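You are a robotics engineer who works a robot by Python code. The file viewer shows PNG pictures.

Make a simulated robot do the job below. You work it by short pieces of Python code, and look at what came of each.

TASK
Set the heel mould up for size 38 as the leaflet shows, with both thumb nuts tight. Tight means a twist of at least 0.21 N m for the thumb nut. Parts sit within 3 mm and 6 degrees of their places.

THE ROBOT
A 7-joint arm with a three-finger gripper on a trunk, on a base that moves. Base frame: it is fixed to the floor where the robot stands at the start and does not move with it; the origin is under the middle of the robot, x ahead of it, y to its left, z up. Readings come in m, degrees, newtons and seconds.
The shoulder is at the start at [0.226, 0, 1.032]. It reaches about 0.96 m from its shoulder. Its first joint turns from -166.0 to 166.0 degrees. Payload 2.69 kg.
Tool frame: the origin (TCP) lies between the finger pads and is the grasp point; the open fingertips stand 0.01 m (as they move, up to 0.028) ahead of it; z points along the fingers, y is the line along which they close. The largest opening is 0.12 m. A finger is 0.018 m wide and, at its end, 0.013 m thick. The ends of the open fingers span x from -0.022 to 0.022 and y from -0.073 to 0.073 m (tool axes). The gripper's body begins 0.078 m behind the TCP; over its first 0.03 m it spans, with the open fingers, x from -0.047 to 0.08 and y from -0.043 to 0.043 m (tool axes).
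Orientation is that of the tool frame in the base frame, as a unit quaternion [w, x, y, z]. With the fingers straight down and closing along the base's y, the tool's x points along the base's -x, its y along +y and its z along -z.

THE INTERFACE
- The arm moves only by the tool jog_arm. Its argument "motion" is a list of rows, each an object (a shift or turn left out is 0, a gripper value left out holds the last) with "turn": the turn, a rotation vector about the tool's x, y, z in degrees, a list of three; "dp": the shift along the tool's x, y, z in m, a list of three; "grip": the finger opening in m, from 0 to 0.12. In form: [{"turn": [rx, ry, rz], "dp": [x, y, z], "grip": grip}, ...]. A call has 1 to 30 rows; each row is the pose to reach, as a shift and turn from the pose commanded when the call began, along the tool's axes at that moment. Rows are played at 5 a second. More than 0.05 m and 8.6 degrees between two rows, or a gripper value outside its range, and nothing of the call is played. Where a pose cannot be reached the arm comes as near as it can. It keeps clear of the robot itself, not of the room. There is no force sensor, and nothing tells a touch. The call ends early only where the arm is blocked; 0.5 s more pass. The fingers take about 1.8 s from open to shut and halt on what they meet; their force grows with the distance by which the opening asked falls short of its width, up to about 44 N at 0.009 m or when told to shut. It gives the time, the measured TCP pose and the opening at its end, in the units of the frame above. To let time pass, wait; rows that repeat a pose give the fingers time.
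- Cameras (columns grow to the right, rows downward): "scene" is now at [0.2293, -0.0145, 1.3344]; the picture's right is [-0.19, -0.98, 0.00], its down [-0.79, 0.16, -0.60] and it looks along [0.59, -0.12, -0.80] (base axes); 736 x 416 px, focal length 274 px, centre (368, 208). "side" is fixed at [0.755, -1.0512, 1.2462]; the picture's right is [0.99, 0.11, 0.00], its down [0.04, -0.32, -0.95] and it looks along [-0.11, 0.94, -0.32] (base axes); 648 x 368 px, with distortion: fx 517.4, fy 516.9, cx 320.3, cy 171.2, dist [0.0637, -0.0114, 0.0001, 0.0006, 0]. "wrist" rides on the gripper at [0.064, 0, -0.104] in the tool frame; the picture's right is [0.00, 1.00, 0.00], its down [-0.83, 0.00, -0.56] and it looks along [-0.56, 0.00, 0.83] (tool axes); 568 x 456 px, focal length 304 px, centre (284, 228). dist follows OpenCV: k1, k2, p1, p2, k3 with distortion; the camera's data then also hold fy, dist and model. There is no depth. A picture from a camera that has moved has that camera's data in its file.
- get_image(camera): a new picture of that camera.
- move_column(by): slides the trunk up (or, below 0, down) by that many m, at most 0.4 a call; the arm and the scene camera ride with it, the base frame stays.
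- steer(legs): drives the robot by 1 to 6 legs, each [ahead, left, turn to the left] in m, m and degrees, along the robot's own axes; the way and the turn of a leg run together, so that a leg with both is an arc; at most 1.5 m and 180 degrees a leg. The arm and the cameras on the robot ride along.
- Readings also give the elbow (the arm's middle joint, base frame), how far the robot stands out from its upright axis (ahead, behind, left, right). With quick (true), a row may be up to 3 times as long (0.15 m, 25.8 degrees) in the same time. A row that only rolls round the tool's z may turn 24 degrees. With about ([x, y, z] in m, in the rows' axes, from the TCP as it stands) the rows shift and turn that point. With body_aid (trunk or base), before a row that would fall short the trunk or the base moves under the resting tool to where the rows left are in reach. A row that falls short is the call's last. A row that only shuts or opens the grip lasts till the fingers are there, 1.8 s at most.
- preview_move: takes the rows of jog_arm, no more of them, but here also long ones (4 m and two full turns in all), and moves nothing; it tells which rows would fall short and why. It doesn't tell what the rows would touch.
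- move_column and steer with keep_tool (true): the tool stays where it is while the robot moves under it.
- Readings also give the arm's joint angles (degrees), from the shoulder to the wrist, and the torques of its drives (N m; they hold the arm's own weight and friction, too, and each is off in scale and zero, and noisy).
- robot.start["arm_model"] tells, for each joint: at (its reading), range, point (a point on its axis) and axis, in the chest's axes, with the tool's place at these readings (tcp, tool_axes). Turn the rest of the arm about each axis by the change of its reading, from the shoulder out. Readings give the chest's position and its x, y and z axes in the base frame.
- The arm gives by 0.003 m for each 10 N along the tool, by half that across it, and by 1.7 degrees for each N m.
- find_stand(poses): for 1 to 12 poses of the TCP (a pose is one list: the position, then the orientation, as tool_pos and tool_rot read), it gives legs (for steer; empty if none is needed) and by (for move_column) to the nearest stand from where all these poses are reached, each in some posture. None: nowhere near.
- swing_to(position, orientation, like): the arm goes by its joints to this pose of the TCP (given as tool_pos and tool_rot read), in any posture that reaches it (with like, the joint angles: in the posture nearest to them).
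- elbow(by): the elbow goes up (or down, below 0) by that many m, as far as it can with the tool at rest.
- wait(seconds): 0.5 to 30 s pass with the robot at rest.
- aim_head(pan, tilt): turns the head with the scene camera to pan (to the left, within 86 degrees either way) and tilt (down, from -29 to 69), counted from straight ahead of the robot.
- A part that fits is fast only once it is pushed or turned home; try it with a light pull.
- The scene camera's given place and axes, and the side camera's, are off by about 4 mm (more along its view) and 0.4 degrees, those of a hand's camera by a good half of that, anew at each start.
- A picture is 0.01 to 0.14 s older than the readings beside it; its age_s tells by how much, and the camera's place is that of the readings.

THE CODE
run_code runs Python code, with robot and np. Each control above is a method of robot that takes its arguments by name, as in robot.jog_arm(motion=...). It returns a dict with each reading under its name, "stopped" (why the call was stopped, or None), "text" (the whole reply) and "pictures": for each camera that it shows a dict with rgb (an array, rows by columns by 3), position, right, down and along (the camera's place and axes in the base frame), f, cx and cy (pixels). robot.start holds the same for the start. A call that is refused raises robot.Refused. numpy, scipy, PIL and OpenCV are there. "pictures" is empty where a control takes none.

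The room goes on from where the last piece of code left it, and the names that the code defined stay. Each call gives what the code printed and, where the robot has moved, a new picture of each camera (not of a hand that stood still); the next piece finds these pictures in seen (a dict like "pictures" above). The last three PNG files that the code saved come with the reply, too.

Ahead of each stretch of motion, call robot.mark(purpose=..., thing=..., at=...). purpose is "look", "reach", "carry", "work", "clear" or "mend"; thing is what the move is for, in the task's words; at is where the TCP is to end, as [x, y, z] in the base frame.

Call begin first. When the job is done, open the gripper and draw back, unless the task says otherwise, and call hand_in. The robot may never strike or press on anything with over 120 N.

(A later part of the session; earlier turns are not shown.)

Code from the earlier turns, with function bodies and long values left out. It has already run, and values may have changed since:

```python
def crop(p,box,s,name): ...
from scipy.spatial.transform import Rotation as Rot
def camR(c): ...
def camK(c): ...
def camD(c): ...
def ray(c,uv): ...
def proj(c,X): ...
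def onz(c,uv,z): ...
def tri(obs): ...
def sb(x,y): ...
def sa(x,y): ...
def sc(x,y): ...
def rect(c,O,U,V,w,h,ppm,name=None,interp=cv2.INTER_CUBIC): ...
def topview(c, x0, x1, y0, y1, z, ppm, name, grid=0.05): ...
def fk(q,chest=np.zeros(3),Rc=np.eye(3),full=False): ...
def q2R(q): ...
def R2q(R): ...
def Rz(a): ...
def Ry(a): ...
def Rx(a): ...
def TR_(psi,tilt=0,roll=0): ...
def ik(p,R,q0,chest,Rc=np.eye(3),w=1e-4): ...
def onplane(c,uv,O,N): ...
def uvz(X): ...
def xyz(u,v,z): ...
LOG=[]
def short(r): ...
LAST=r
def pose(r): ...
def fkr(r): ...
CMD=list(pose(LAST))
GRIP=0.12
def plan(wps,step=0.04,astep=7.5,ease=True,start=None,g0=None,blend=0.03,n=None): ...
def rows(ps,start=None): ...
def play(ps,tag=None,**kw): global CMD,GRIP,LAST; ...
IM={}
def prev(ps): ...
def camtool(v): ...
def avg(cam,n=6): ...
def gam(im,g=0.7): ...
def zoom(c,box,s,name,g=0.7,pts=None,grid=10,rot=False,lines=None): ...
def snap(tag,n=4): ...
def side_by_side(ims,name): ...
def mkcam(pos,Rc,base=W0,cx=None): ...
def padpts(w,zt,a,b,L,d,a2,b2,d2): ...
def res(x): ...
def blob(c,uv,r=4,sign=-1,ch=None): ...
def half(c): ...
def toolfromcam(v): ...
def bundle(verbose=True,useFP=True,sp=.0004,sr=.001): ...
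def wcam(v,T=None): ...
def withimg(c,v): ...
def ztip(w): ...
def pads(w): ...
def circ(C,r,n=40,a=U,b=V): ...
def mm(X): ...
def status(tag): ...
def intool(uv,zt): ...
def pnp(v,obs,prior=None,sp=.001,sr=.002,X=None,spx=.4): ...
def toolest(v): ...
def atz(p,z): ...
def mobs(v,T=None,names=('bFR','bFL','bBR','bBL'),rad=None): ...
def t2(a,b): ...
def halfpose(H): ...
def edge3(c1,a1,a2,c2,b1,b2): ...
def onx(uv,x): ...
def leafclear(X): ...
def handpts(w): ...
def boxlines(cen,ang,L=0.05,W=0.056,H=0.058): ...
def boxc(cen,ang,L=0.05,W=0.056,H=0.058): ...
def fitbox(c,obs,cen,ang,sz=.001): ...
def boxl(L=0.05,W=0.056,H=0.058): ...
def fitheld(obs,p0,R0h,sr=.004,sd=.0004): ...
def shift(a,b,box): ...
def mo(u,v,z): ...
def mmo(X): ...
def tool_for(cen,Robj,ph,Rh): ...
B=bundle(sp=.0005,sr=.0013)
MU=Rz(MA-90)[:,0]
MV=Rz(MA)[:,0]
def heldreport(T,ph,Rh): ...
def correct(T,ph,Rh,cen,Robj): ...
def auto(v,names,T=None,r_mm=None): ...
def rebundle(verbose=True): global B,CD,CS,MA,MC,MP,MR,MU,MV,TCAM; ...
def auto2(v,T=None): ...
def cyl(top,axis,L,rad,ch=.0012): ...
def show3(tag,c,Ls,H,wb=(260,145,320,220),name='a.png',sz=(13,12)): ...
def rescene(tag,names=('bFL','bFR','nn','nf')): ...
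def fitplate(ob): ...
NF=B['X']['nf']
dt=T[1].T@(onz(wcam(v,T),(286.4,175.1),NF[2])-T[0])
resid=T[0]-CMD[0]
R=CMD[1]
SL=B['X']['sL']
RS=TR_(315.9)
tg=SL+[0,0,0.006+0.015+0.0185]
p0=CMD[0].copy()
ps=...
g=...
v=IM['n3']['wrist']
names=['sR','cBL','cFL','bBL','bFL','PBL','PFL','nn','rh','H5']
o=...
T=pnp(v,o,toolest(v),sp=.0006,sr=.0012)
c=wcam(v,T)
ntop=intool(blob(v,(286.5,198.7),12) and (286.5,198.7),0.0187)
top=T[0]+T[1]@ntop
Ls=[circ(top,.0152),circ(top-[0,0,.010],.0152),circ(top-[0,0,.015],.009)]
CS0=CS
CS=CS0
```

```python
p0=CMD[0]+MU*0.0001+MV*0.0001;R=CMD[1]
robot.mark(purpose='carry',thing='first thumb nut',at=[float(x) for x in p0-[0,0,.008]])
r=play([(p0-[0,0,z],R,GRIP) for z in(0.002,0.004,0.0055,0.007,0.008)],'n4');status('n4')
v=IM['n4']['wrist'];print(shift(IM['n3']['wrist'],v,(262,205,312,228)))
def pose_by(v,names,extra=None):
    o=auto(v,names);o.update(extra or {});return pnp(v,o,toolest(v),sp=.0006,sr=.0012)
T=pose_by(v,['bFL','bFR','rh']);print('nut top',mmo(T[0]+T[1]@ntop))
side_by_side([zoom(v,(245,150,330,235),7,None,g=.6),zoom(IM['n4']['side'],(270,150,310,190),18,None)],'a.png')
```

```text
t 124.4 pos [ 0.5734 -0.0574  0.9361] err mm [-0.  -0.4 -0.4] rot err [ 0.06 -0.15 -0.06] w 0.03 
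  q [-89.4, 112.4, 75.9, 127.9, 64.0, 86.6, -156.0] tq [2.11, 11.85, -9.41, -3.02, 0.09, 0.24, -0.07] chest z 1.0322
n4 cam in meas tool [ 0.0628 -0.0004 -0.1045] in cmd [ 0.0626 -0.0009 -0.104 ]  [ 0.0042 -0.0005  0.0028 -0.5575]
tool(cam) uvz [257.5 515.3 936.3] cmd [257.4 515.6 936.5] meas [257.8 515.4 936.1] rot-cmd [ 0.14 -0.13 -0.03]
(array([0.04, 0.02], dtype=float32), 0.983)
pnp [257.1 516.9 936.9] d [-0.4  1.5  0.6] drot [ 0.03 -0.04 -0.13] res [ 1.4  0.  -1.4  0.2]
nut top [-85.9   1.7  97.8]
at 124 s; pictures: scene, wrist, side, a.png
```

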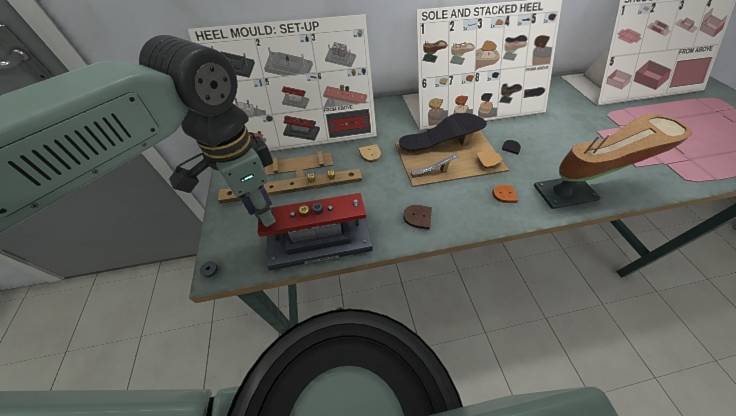

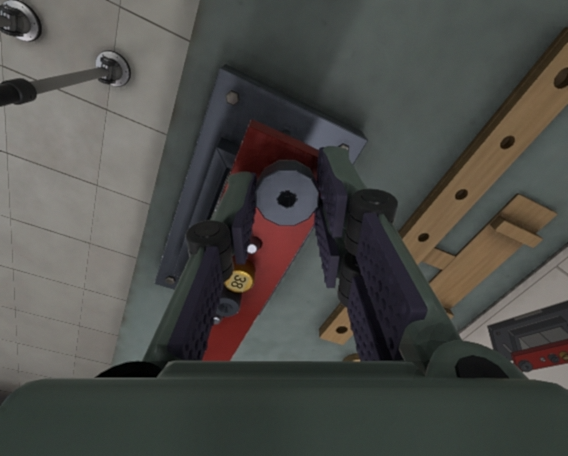

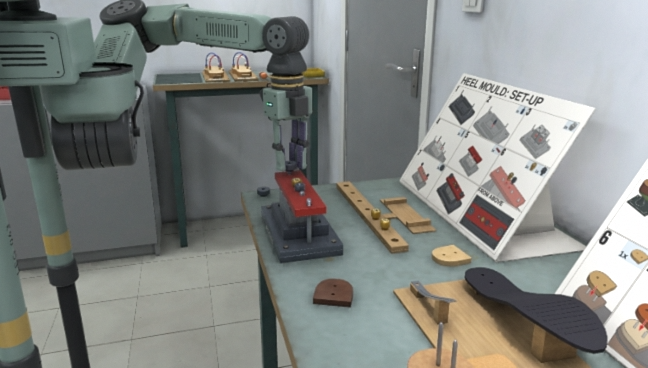

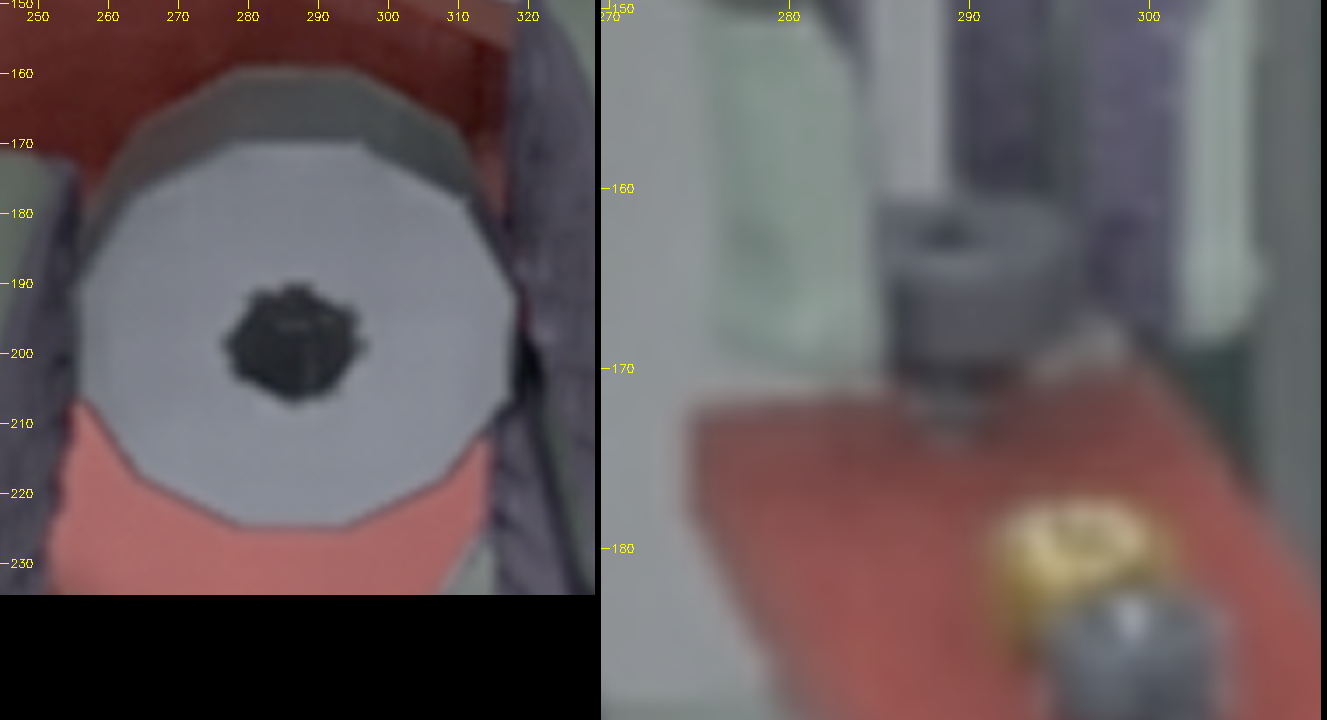

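```python
snap('n5',n=6)
from PIL import Image
Image.fromarray(IM['n5']['wrist']['rgb']).resize((1136,912),Image.LANCZOS).save('w.png')
Image.fromarray(IM['n5']['scene']['rgb']).resize((1472,832),Image.LANCZOS).save('s.png')
Image.fromarray(IM['n5']['side']['rgb'][120:260,230:390]).resize((1120,980),Image.LANCZOS).save('d.png')
print(list(IM.keys()))
```

```text
n5 cam in meas tool [ 0.0628 -0.0004 -0.1045] in cmd [ 0.0626 -0.0009 -0.104 ]  [ 0.0042 -0.0005  0.0028 -0.5575]
['m1', 'p1', 'p2', 'p3', 'p4', 'p5', 'p6', 'b1', 'b2', 'b3', 'b4', 'b5', 'b6', 'b7', 'b8', 'a1', 'a2', 'a3', 'a4', 'a5', 'a6', 'd1', 'd2', 'd3', 'd4', 'd5', 'd6', 'e1', 'e2', 'e3', 'e4', 'e5', 'g1', 'g2', 'g3', 'g4', 'g5', 'g6', 'h1', 'h2', 'h3', 'h4', 'h5', 'k1', 'k2', 'k3', 'k4', 'k5', 'n1', 'n2', 'n3', 'n4', 'n5']
at 124 s; pictures: w.png, s.png, d.png
```

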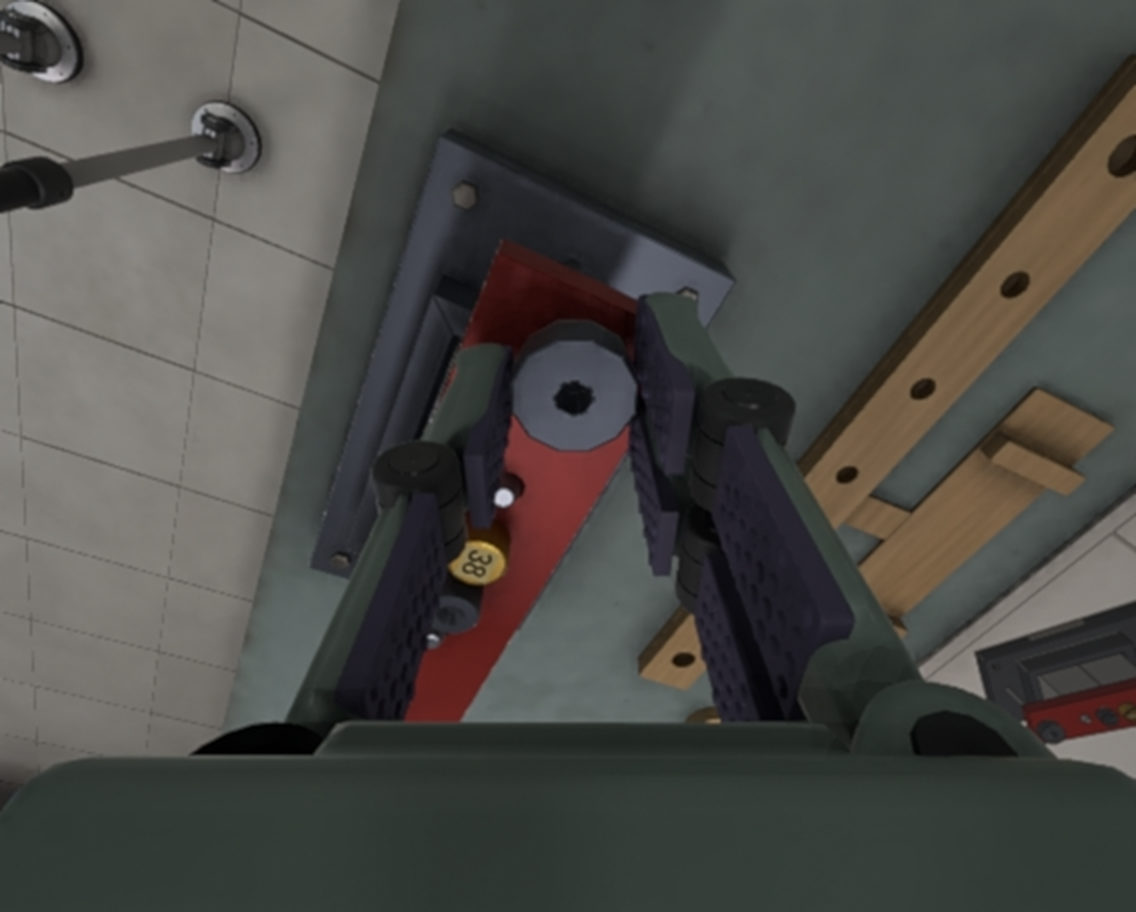

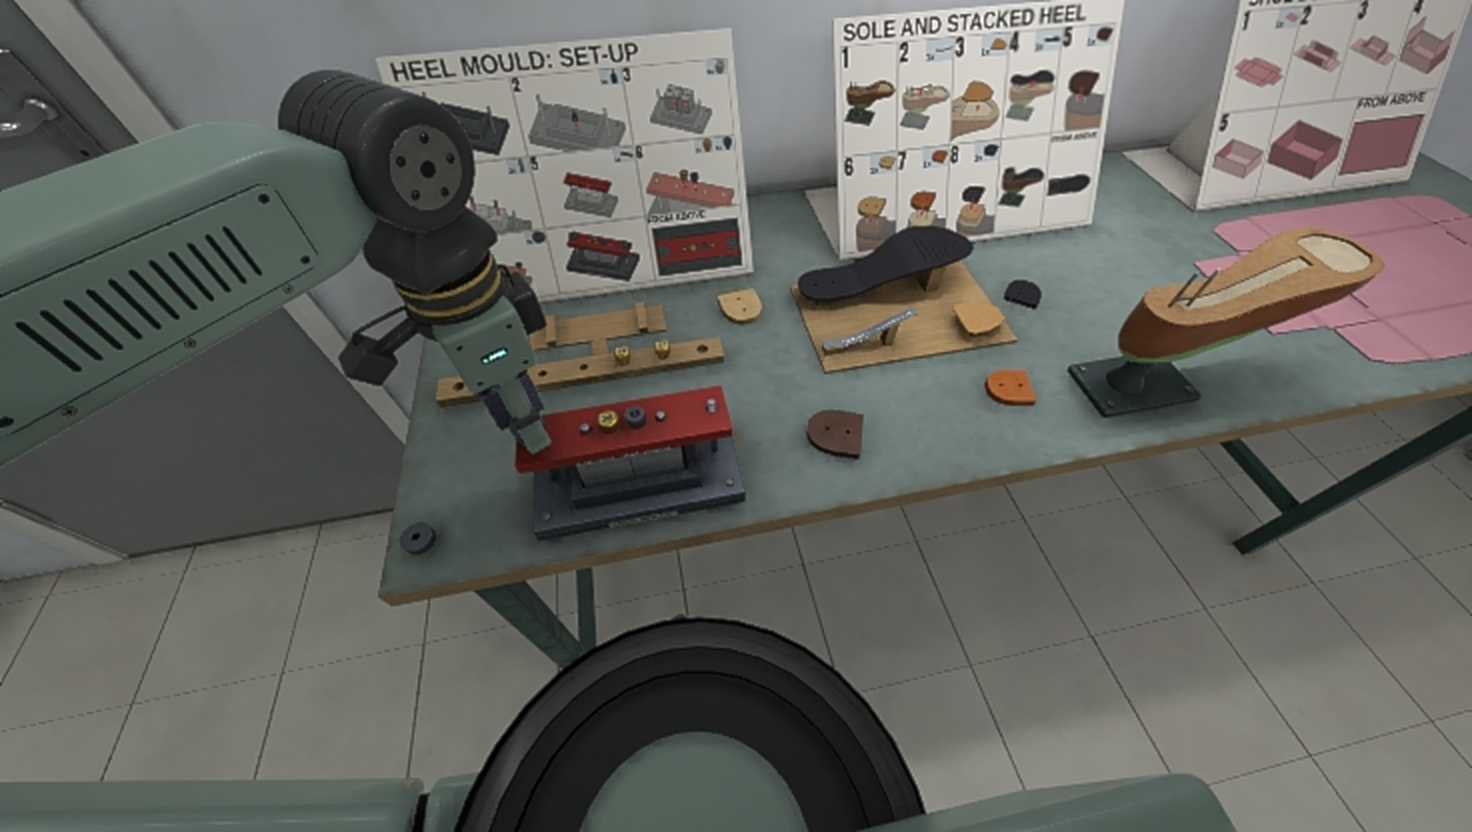

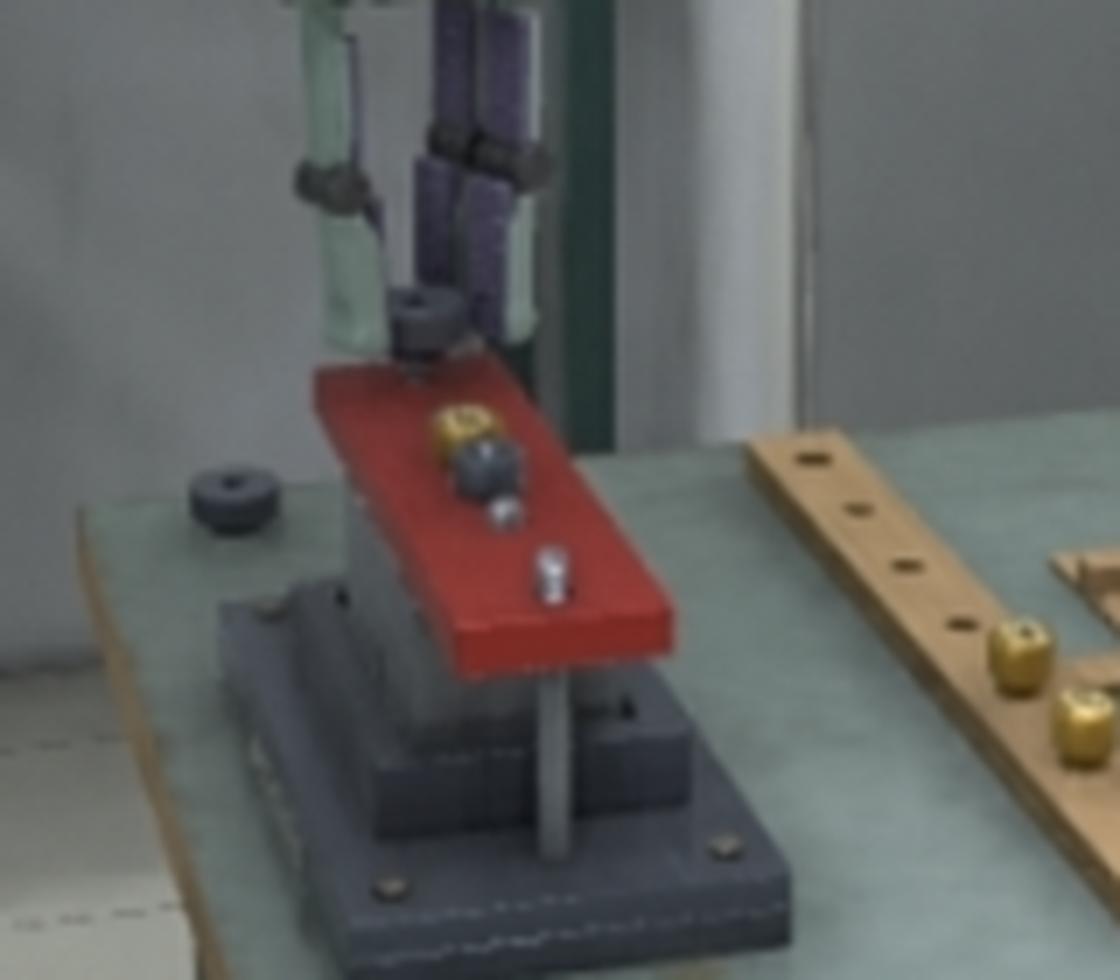

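```python
p=CMD[0]-[0,0,.0025]
robot.mark(purpose='work',thing='first thumb nut',at=[float(x) for x in CMD[0]-[0,0,.0085]])
r=play([(p,CMD[1],GRIP)],'n6')
print('nut shift',shift(IM['n5']['wrist'],IM['n6']['wrist'],(265,175,310,220)))
print('side finger shift',shift(IM['n5']['side'],IM['n6']['side'],(268,125,312,160)))
for t in('n5','n6'):
    v=IM[t]['wrist']
    print(t, mmo(pose(v['rd'])[0]))
side_by_side([zoom(IM[t]['side'],(268,145,312,185),14,None) for t in('n5','n6')],'a.png')
```

```text
t 124.9 pos [ 0.5735 -0.0589  0.9337] err mm [ 0.1 -1.9 -0.3] rot err [ 0.06 -0.15 -0.06] w 0.03 
  q [-89.5, 112.2, 76.3, 128.1, 64.3, 86.4, -156.0] tq [1.75, 12.21, -9.63, -2.67, 0.12, 0.09, -0.17] chest z 1.0322
n6 cam in meas tool [ 0.0638  0.0002 -0.1033] in cmd [ 0.0626 -0.0013 -0.1029]  [ 0.0053 -0.0025  0.0051 -0.5583]
nut shift (array([-0.01, -0.12], dtype=float32), 0.998)
side finger shift (array([-0.15,  1.35], dtype=float32), 0.967)
n5 [-85.3   0.1 115.7]
n6 [-83.9  -0.4 113.3]
at 125 s; pictures: scene, wrist, side, a.png
```

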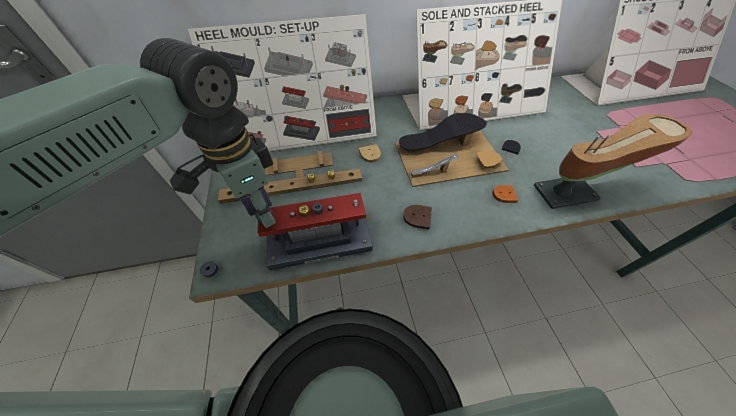

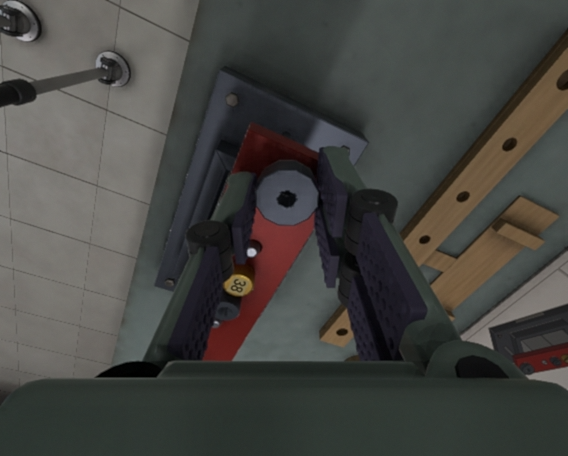

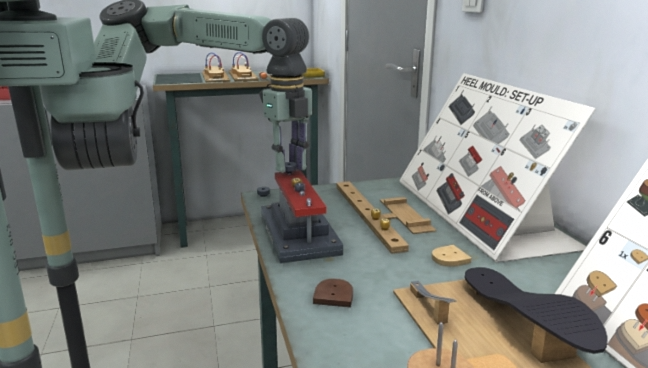

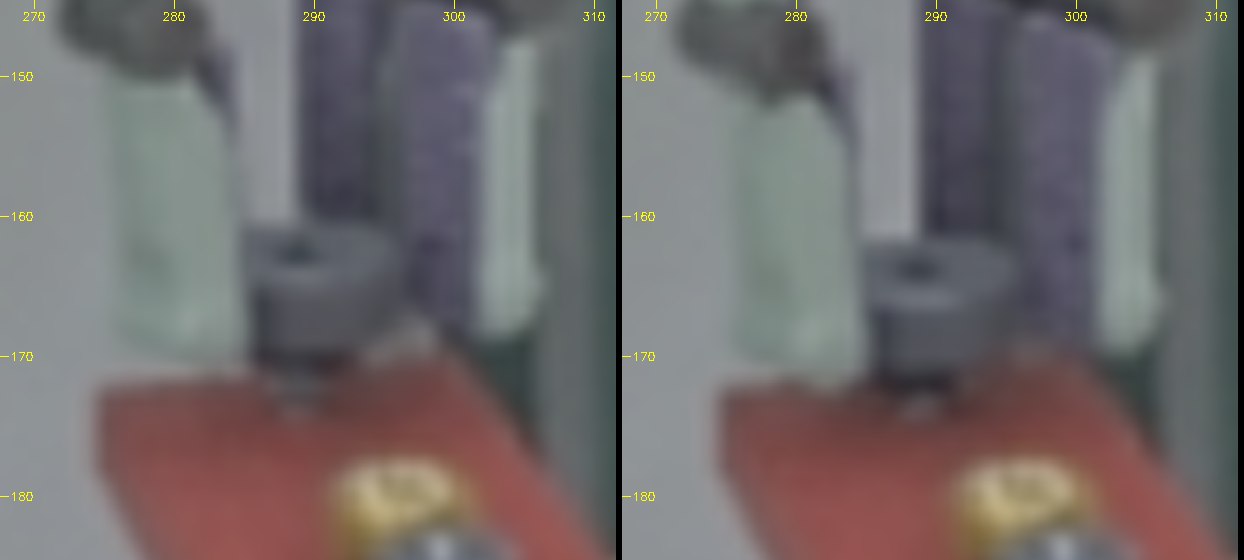

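```python
p=CMD[0]-[0,0,.0025]
r=play([(p,CMD[1],GRIP)],'n7')
print('nut shift',shift(IM['n6']['wrist'],IM['n7']['wrist'],(265,175,310,220)))
print('side finger shift',shift(IM['n6']['side'],IM['n7']['side'],(268,125,312,160)),shift(IM['n5']['side'],IM['n7']['side'],(268,125,312,160)))
for t in('n5','n6','n7'):
    v=IM[t]['wrist']
    print(t, mmo(pose(v['rd'])[0]))
side_by_side([zoom(IM[t]['side'],(268,145,312,185),14,None) for t in('n6','n7')],'a.png')
```

```text
t 125.3 pos [ 0.5735 -0.0589  0.9337] err mm [ 0.1 -1.9  2.2] rot err [ 0.06 -0.15 -0.06] w 0.03 
  q [-89.5, 112.2, 76.3, 128.1, 64.3, 86.3, -156.0] tq [2.57, 10.91, -7.6, -2.32, 0.16, 0.12, -0.15] chest z 1.0323
n7 cam in meas tool [ 0.0639  0.0002 -0.1033] in cmd [ 0.0626 -0.0014 -0.1054]  [ 0.0053 -0.0034  0.0058 -0.5586]
nut shift (array([-0.01, -0.02], dtype=float32), 0.999)
side finger shift (array([-0.03, -0.02], dtype=float32), 0.999) (array([-0.14,  1.32], dtype=float32), 0.965)
n5 [-85.3   0.1 115.7]
n6 [-83.9  -0.4 113.3]
n7 [-83.9  -0.4 113.3]
at 125 s; pictures: scene, wrist, side, a.png
```

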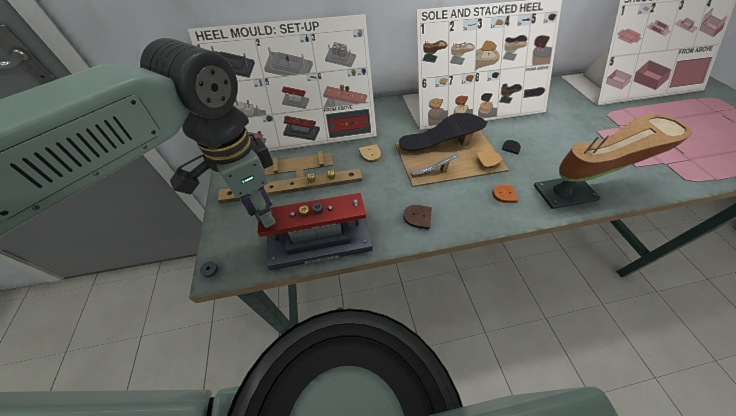

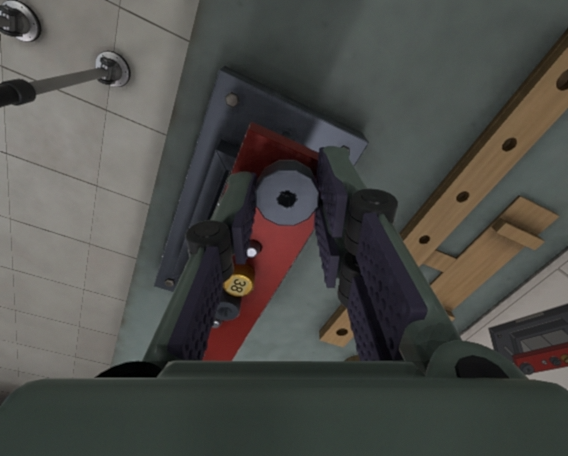

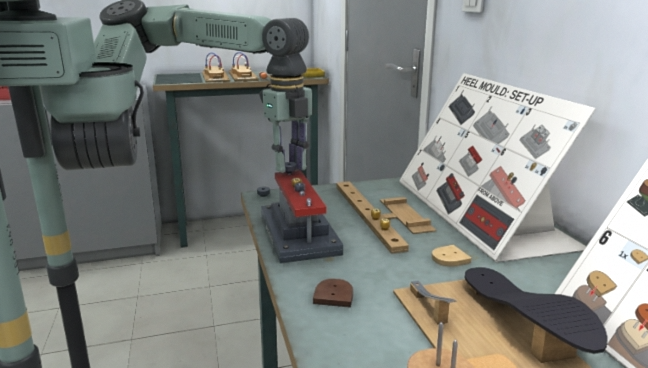

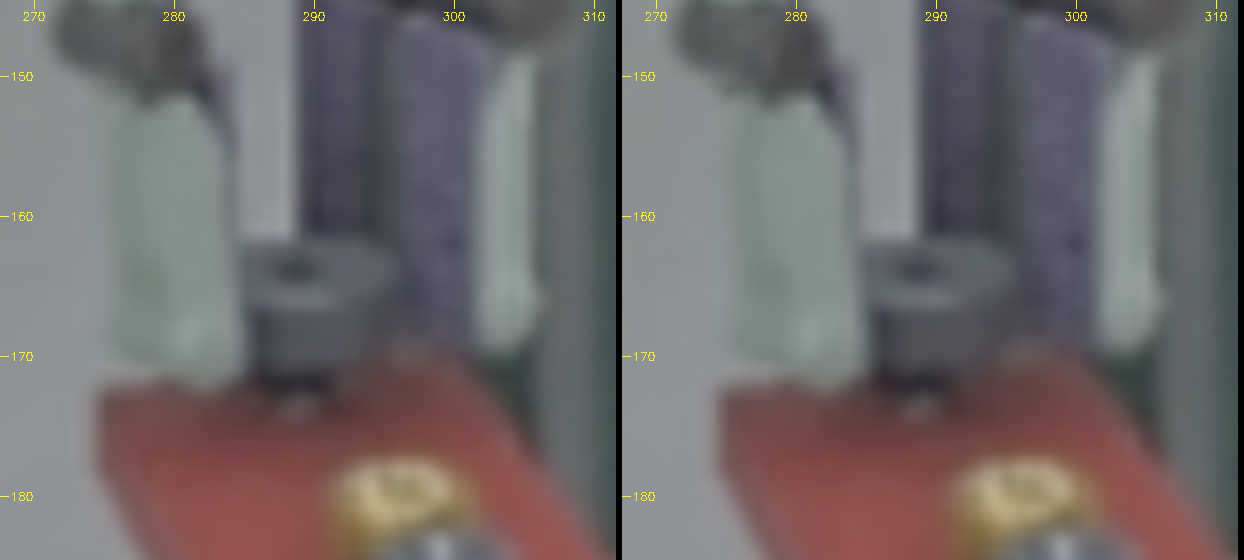

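```python
def roll(a,dz=0,tag=None,grip=None,step=23.,pre=None,show=True,**kw):
    """pure roll by a degrees about tool z (+ = clockwise from above), dz downward"""
    global CMD,GRIP,LAST
    g=GRIP if grip is None else grip
    N=int(np.ceil(abs(a)/step+(0.8 if abs(a)>2*step else 0)))
    v=np.ones(N)
    if abs(a)>2*step: v[0]=.65;v[-1]=.55
    s=np.cumsum(v)/v.sum()
    rs=(pre or [])+[{'turn':[0,0,float(a*x)],'dp':[0,0,float(dz*x)],'grip':float(g)} for x in s]
    r=robot.jog_arm(motion=rs,**kw);LAST=r
    CMD=[CMD[0]+CMD[1][:,2]*dz,CMD[1]@Rot.from_rotvec([0,0,np.radians(a)]).as_matrix()];GRIP=g
    LOG.append((CMD[0].copy(),CMD[1].copy(),r))
    if r['stopped']: print('STOPPED',r['text'])
    p,R=pose(r)
    print('t',r['time'],'mo',mmo(p),'err mm',np.round((p-CMD[0])*1e3,1),'rot err',np.round(np.degrees(Rot.from_matrix(R@CMD[1].T).as_rotvec()),2),'w',r['width'],'\n  q',r['joint angles'],'tq',r['joint torques'])
    if tag: snap(tag)
    return r
r=roll(150,tag='n8')
print('nut shift',shift(IM['n7']['wrist'],IM['n8']['wrist'],(265,175,310,220)))
side_by_side([zoom(IM[t]['side'],(268,145,312,185),14,None) for t in('n7','n8')],'a.png')
side_by_side([zoom(IM[t]['wrist'],(235,140,340,240),6,None) for t in('n7','n8')],'b.png')
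```

```text
t 127.3 mo [-84.4  -0.6 112.8] err mm [-0.3 -1.5  1.7] rot err [0.03 0.23 0.21] w 0.03 
  q [-85.9, 100.7, 71.5, 127.9, 69.9, 97.7, -10.8] tq [2.6, 12.05, -8.56, -1.71, 0.43, -0.03, -0.17]
n8 cam in meas tool [ 0.0621 -0.0011 -0.1043] in cmd [ 0.0626  0.0001 -0.1058]  [ 0.0072 -0.0009  0.0048 -0.5584]
nut shift (array([-0.04,  0.  ], dtype=float32), 0.853)
at 127 s; pictures: scene, wrist, side, a.png, b.png
```

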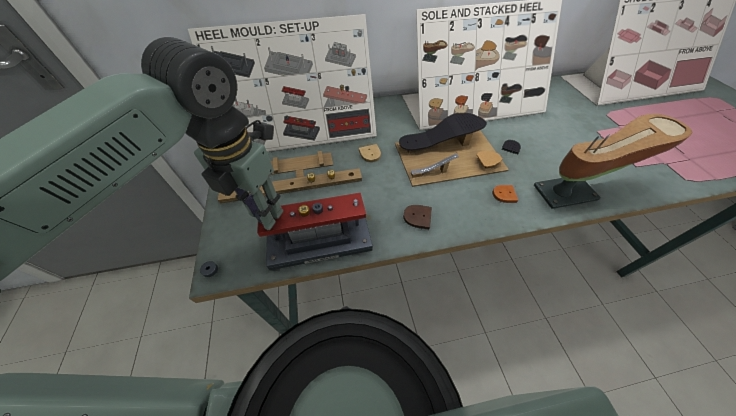

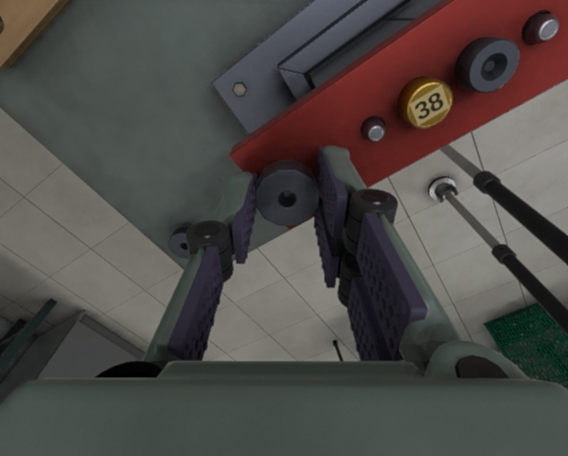

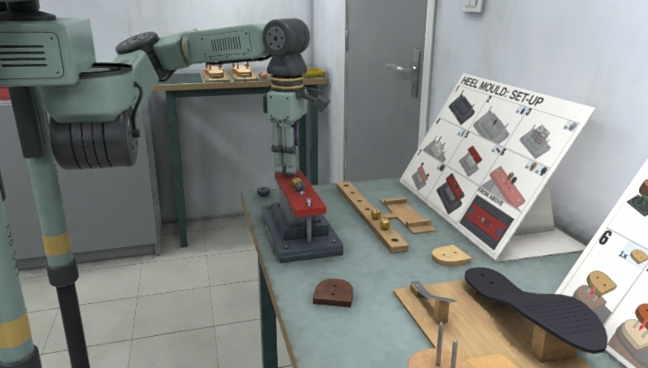

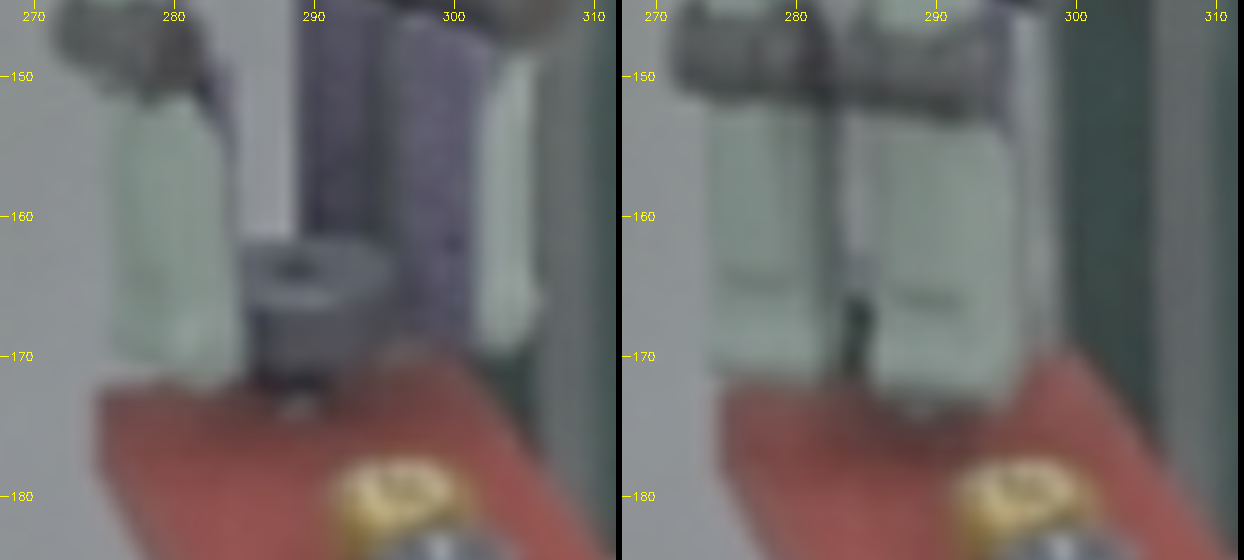

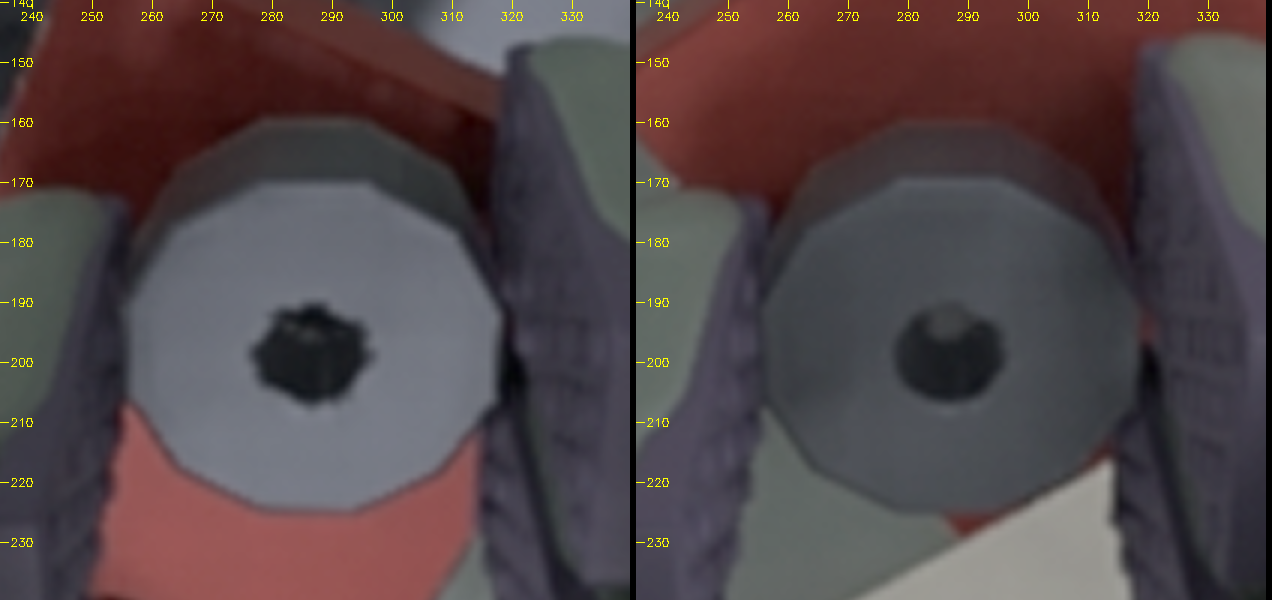

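```python
for t in('n3','n4','n5','n6','n7','n8'):
    status(t)
```

```text
tool(cam) uvz [256.4 514.2 943.6] cmd [257.3 515.5 944.5] meas [257.8 515.5 944.1] rot-cmd [-0.08 -0.05 -0.04]
tool(cam) uvz [257.5 515.3 936.3] cmd [257.4 515.6 936.5] meas [257.8 515.4 936.1] rot-cmd [ 0.14 -0.13 -0.03]
tool(cam) uvz [257.5 515.3 936.3] cmd [257.4 515.6 936.5] meas [257.8 515.4 936.1] rot-cmd [ 0.14 -0.13 -0.03]
tool(cam) uvz [257.7 515.3 932.8] cmd [257.4 515.6 934. ] meas [259.2 515.  933.7] rot-cmd [ 0.27 -0.14  0.03]
tool(cam) uvz [257.6 515.3 932.8] cmd [257.4 515.6 931.5] meas [259.2 515.  933.7] rot-cmd [ 0.33 -0.13  0.03]
tool(cam) uvz [258.2 514.9 933.2] cmd [257.4 515.6 931.5] meas [258.7 514.7 933.2] rot-cmd [-0.25  0.06  0.14]
at 127 s; pictures: none, as the robot has not moved
```

```python
def ring(a,b): 
    return shift(IM[a]['side'],IM[b]['side'],(272,55,304,86))
print('n5-n6',ring('n5','n6'),'n6-n7',ring('n6','n7'),'n7-n8',ring('n7','n8'))
r=roll(174,tag='n9')
print('n8-n9',ring('n8','n9'),'n7-n9',ring('n7','n9'))
status('n9')
side_by_side([zoom(IM[t]['side'],(268,145,312,185),14,None) for t in('n7','n9')],'a.png')
side_by_side([zoom(IM[t]['side'],(255,45,325,105),7,None) for t in('n7','n8','n9')],'c.png')
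side_by_side([zoom(IM[t]['wrist'],(235,140,340,240),6,None) for t in('n7','n9')],'b.png')
```

```text
n5-n6 (array([-0.35,  1.28], dtype=float32), 0.908) n6-n7 (array([-0.11,  0.03], dtype=float32), 0.992) n7-n8 (array([0.67, 0.3 ], dtype=float32), 0.915)
t 129.5 mo [-86.2  -0.2 112.1] err mm [-0.6  0.3  1. ] rot err [ 0.11 -0.12 -0.16] w 0.03 
  q [-85.2, 98.2, 70.6, 128.2, 71.4, 99.7, 162.7] tq [1.86, 11.92, -7.99, -1.44, 0.13, 0.63, -0.03]
n9 cam in meas tool [ 0.0631 -0.0011 -0.1047] in cmd [ 0.0639 -0.0009 -0.1056]  [ 0.0017  0.0011  0.     -0.558 ]
n8-n9 (array([-0.39,  0.29], dtype=float32), 0.919) n7-n9 (array([0.21, 0.54], dtype=float32), 0.949)
tool(cam) uvz [257.3 514.1 932.9] cmd [257.4 515.6 931.5] meas [256.9 515.1 932.5] rot-cmd [ 0.18 -0.12 -0.18]
at 129 s; pictures: scene, wrist, side, a.png, c.png, b.png
```

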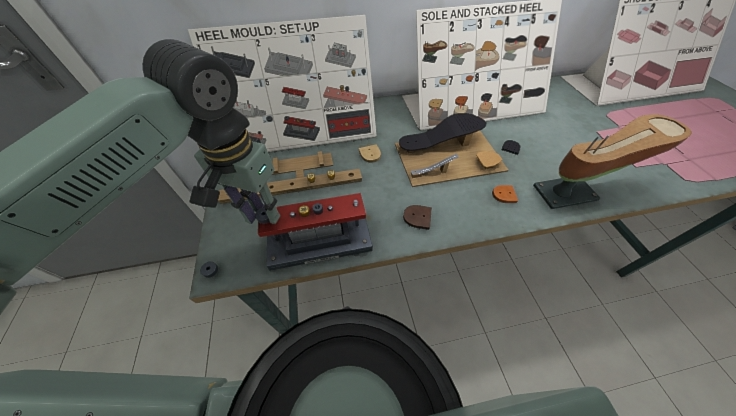

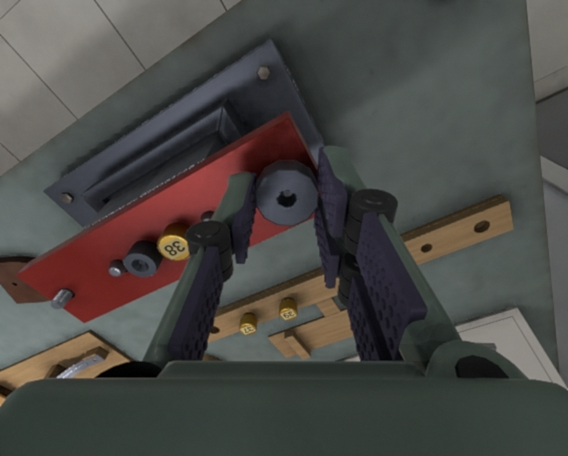

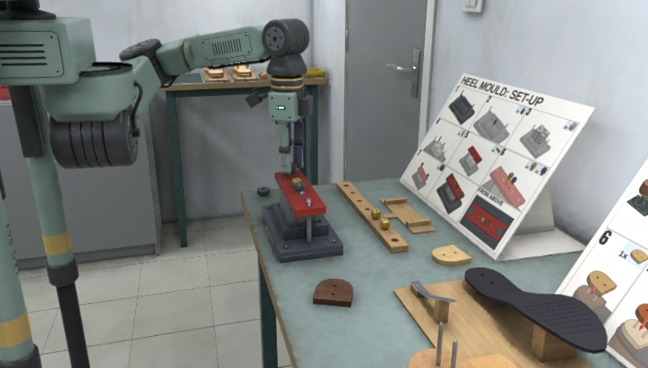

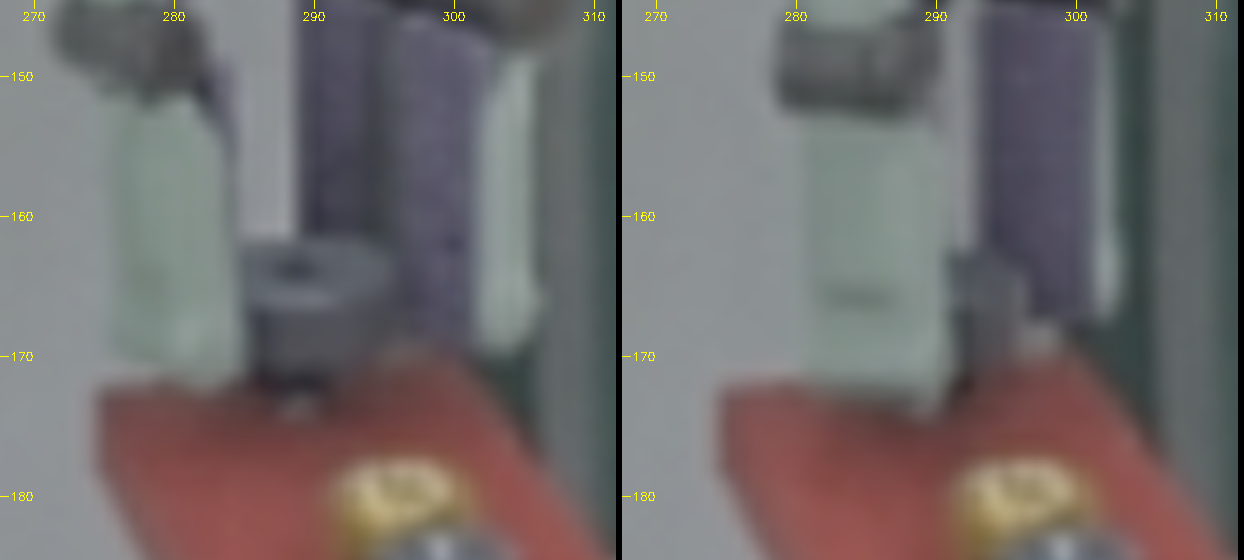

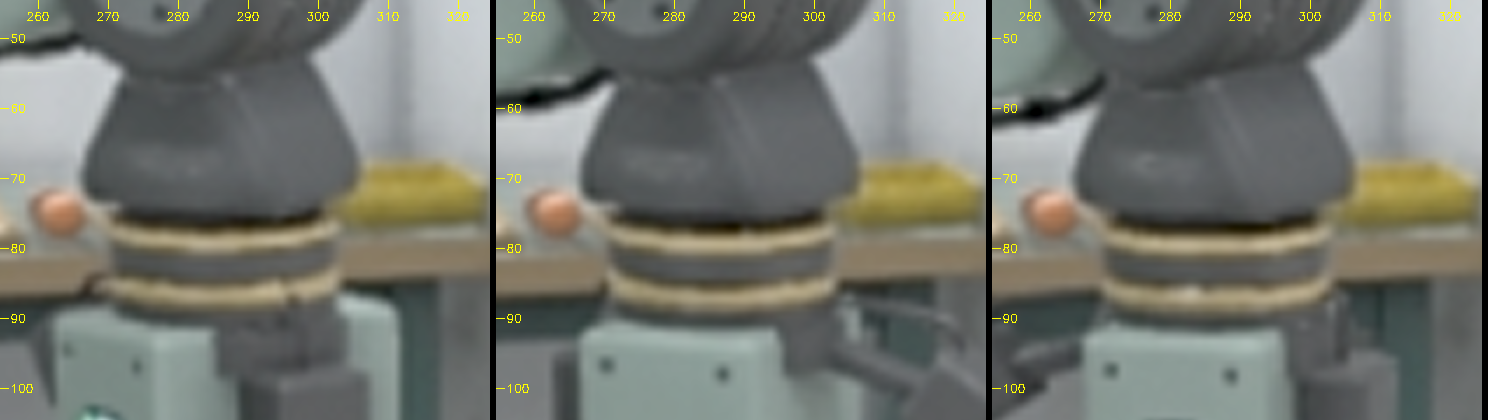

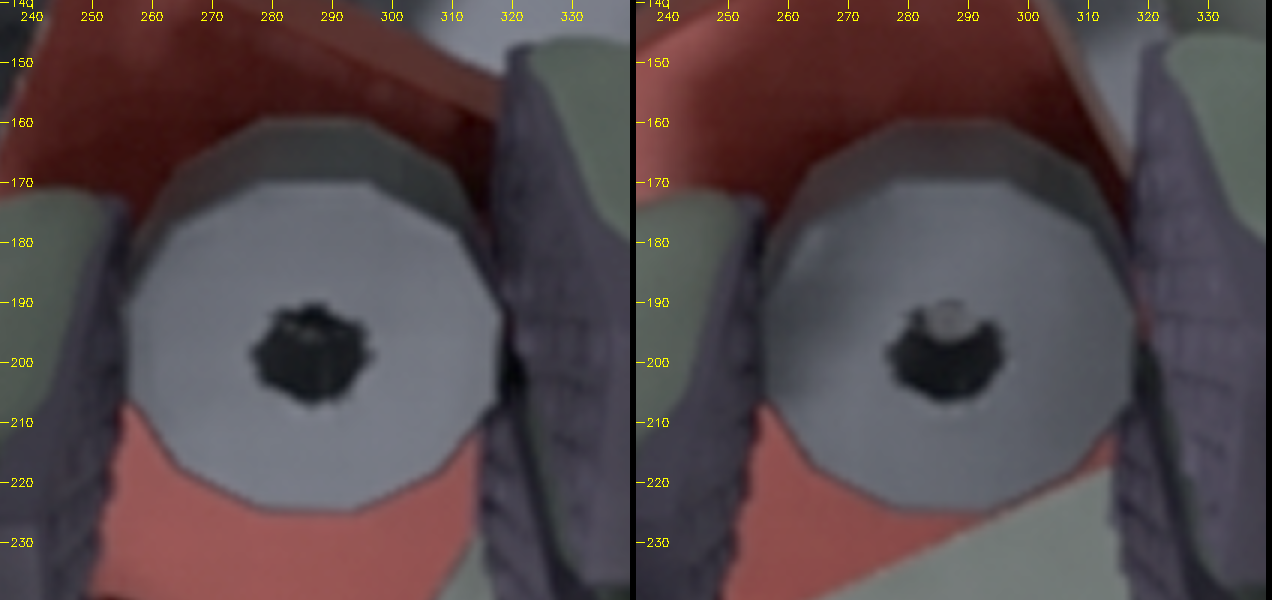

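```python
print(LAST["joints allow a turn about the tool's z of"])
def back(a,tag=None,g=0.040,dz=0):
    return roll(-a,dz=dz,tag=tag,grip=g,pre=[{'grip':g}])
N=15;pv=robot.preview_move(motion=[{'turn':[0,0,-330*(i+1)/N]} for i in range(N)]);print(pv['text'])
```

```text
[10.0, -100.0]
every row is in reach
at 129 s; pictures: scene, wrist, side
```

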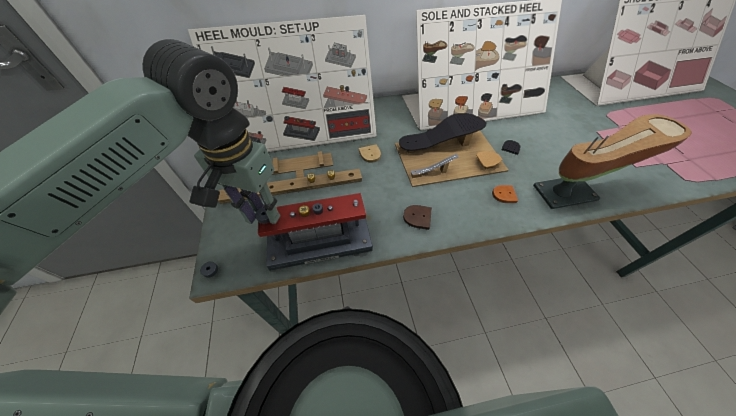

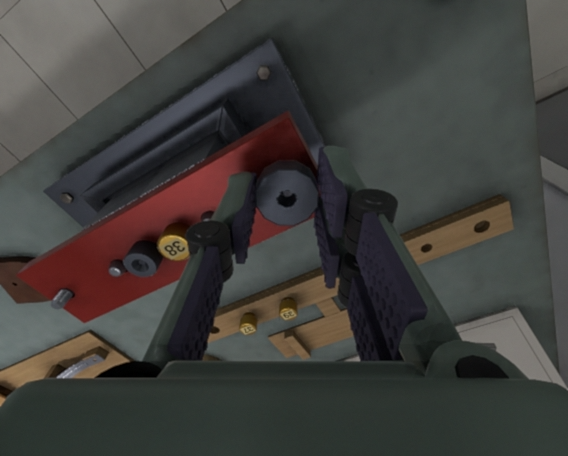

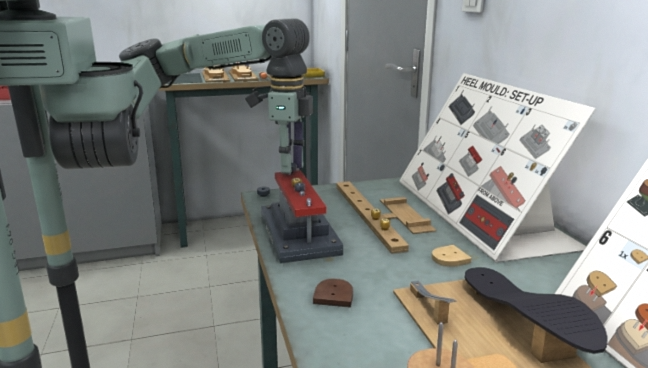

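```python
r=back(330,'n10')
print(r["joints allow a turn about the tool's z of"])
status('n10')
print('ring n7-n10',ring('n7','n10'))
side_by_side([zoom(IM[t]['side'],(268,145,312,185),14,None) for t in('n7','n10')],'a.png')
side_by_side([zoom(IM[t]['wrist'],(235,140,340,240),6,None) for t in('n7','n10')],'b.png')
```

```text
t 133.6 mo [-85.6  -0.2 111.4] err mm [-0.4 -0.3  0.3] rot err [ 0.36 -0.    0.18] w 0.0399 
  q [-89.0, 110.9, 76.1, 128.3, 65.3, 87.5, -162.9] tq [2.1, 11.87, -9.02, -2.71, 0.03, 0.33, -0.07]
n10 cam in meas tool [ 0.0621 -0.0009 -0.103 ] in cmd [ 0.0618 -0.0021 -0.1035]  [ 0.0085 -0.0028  0.007  -0.5541]
[340.0, -10.0]
tool(cam) uvz [258.2 515.  930.5] cmd [257.4 515.6 931.5] meas [257.5 515.1 931.8] rot-cmd [0.15 0.15 0.21]
ring n7-n10 (array([0.4 , 1.22], dtype=float32), 0.908)
at 134 s; pictures: scene, wrist, side, a.png, b.png
```

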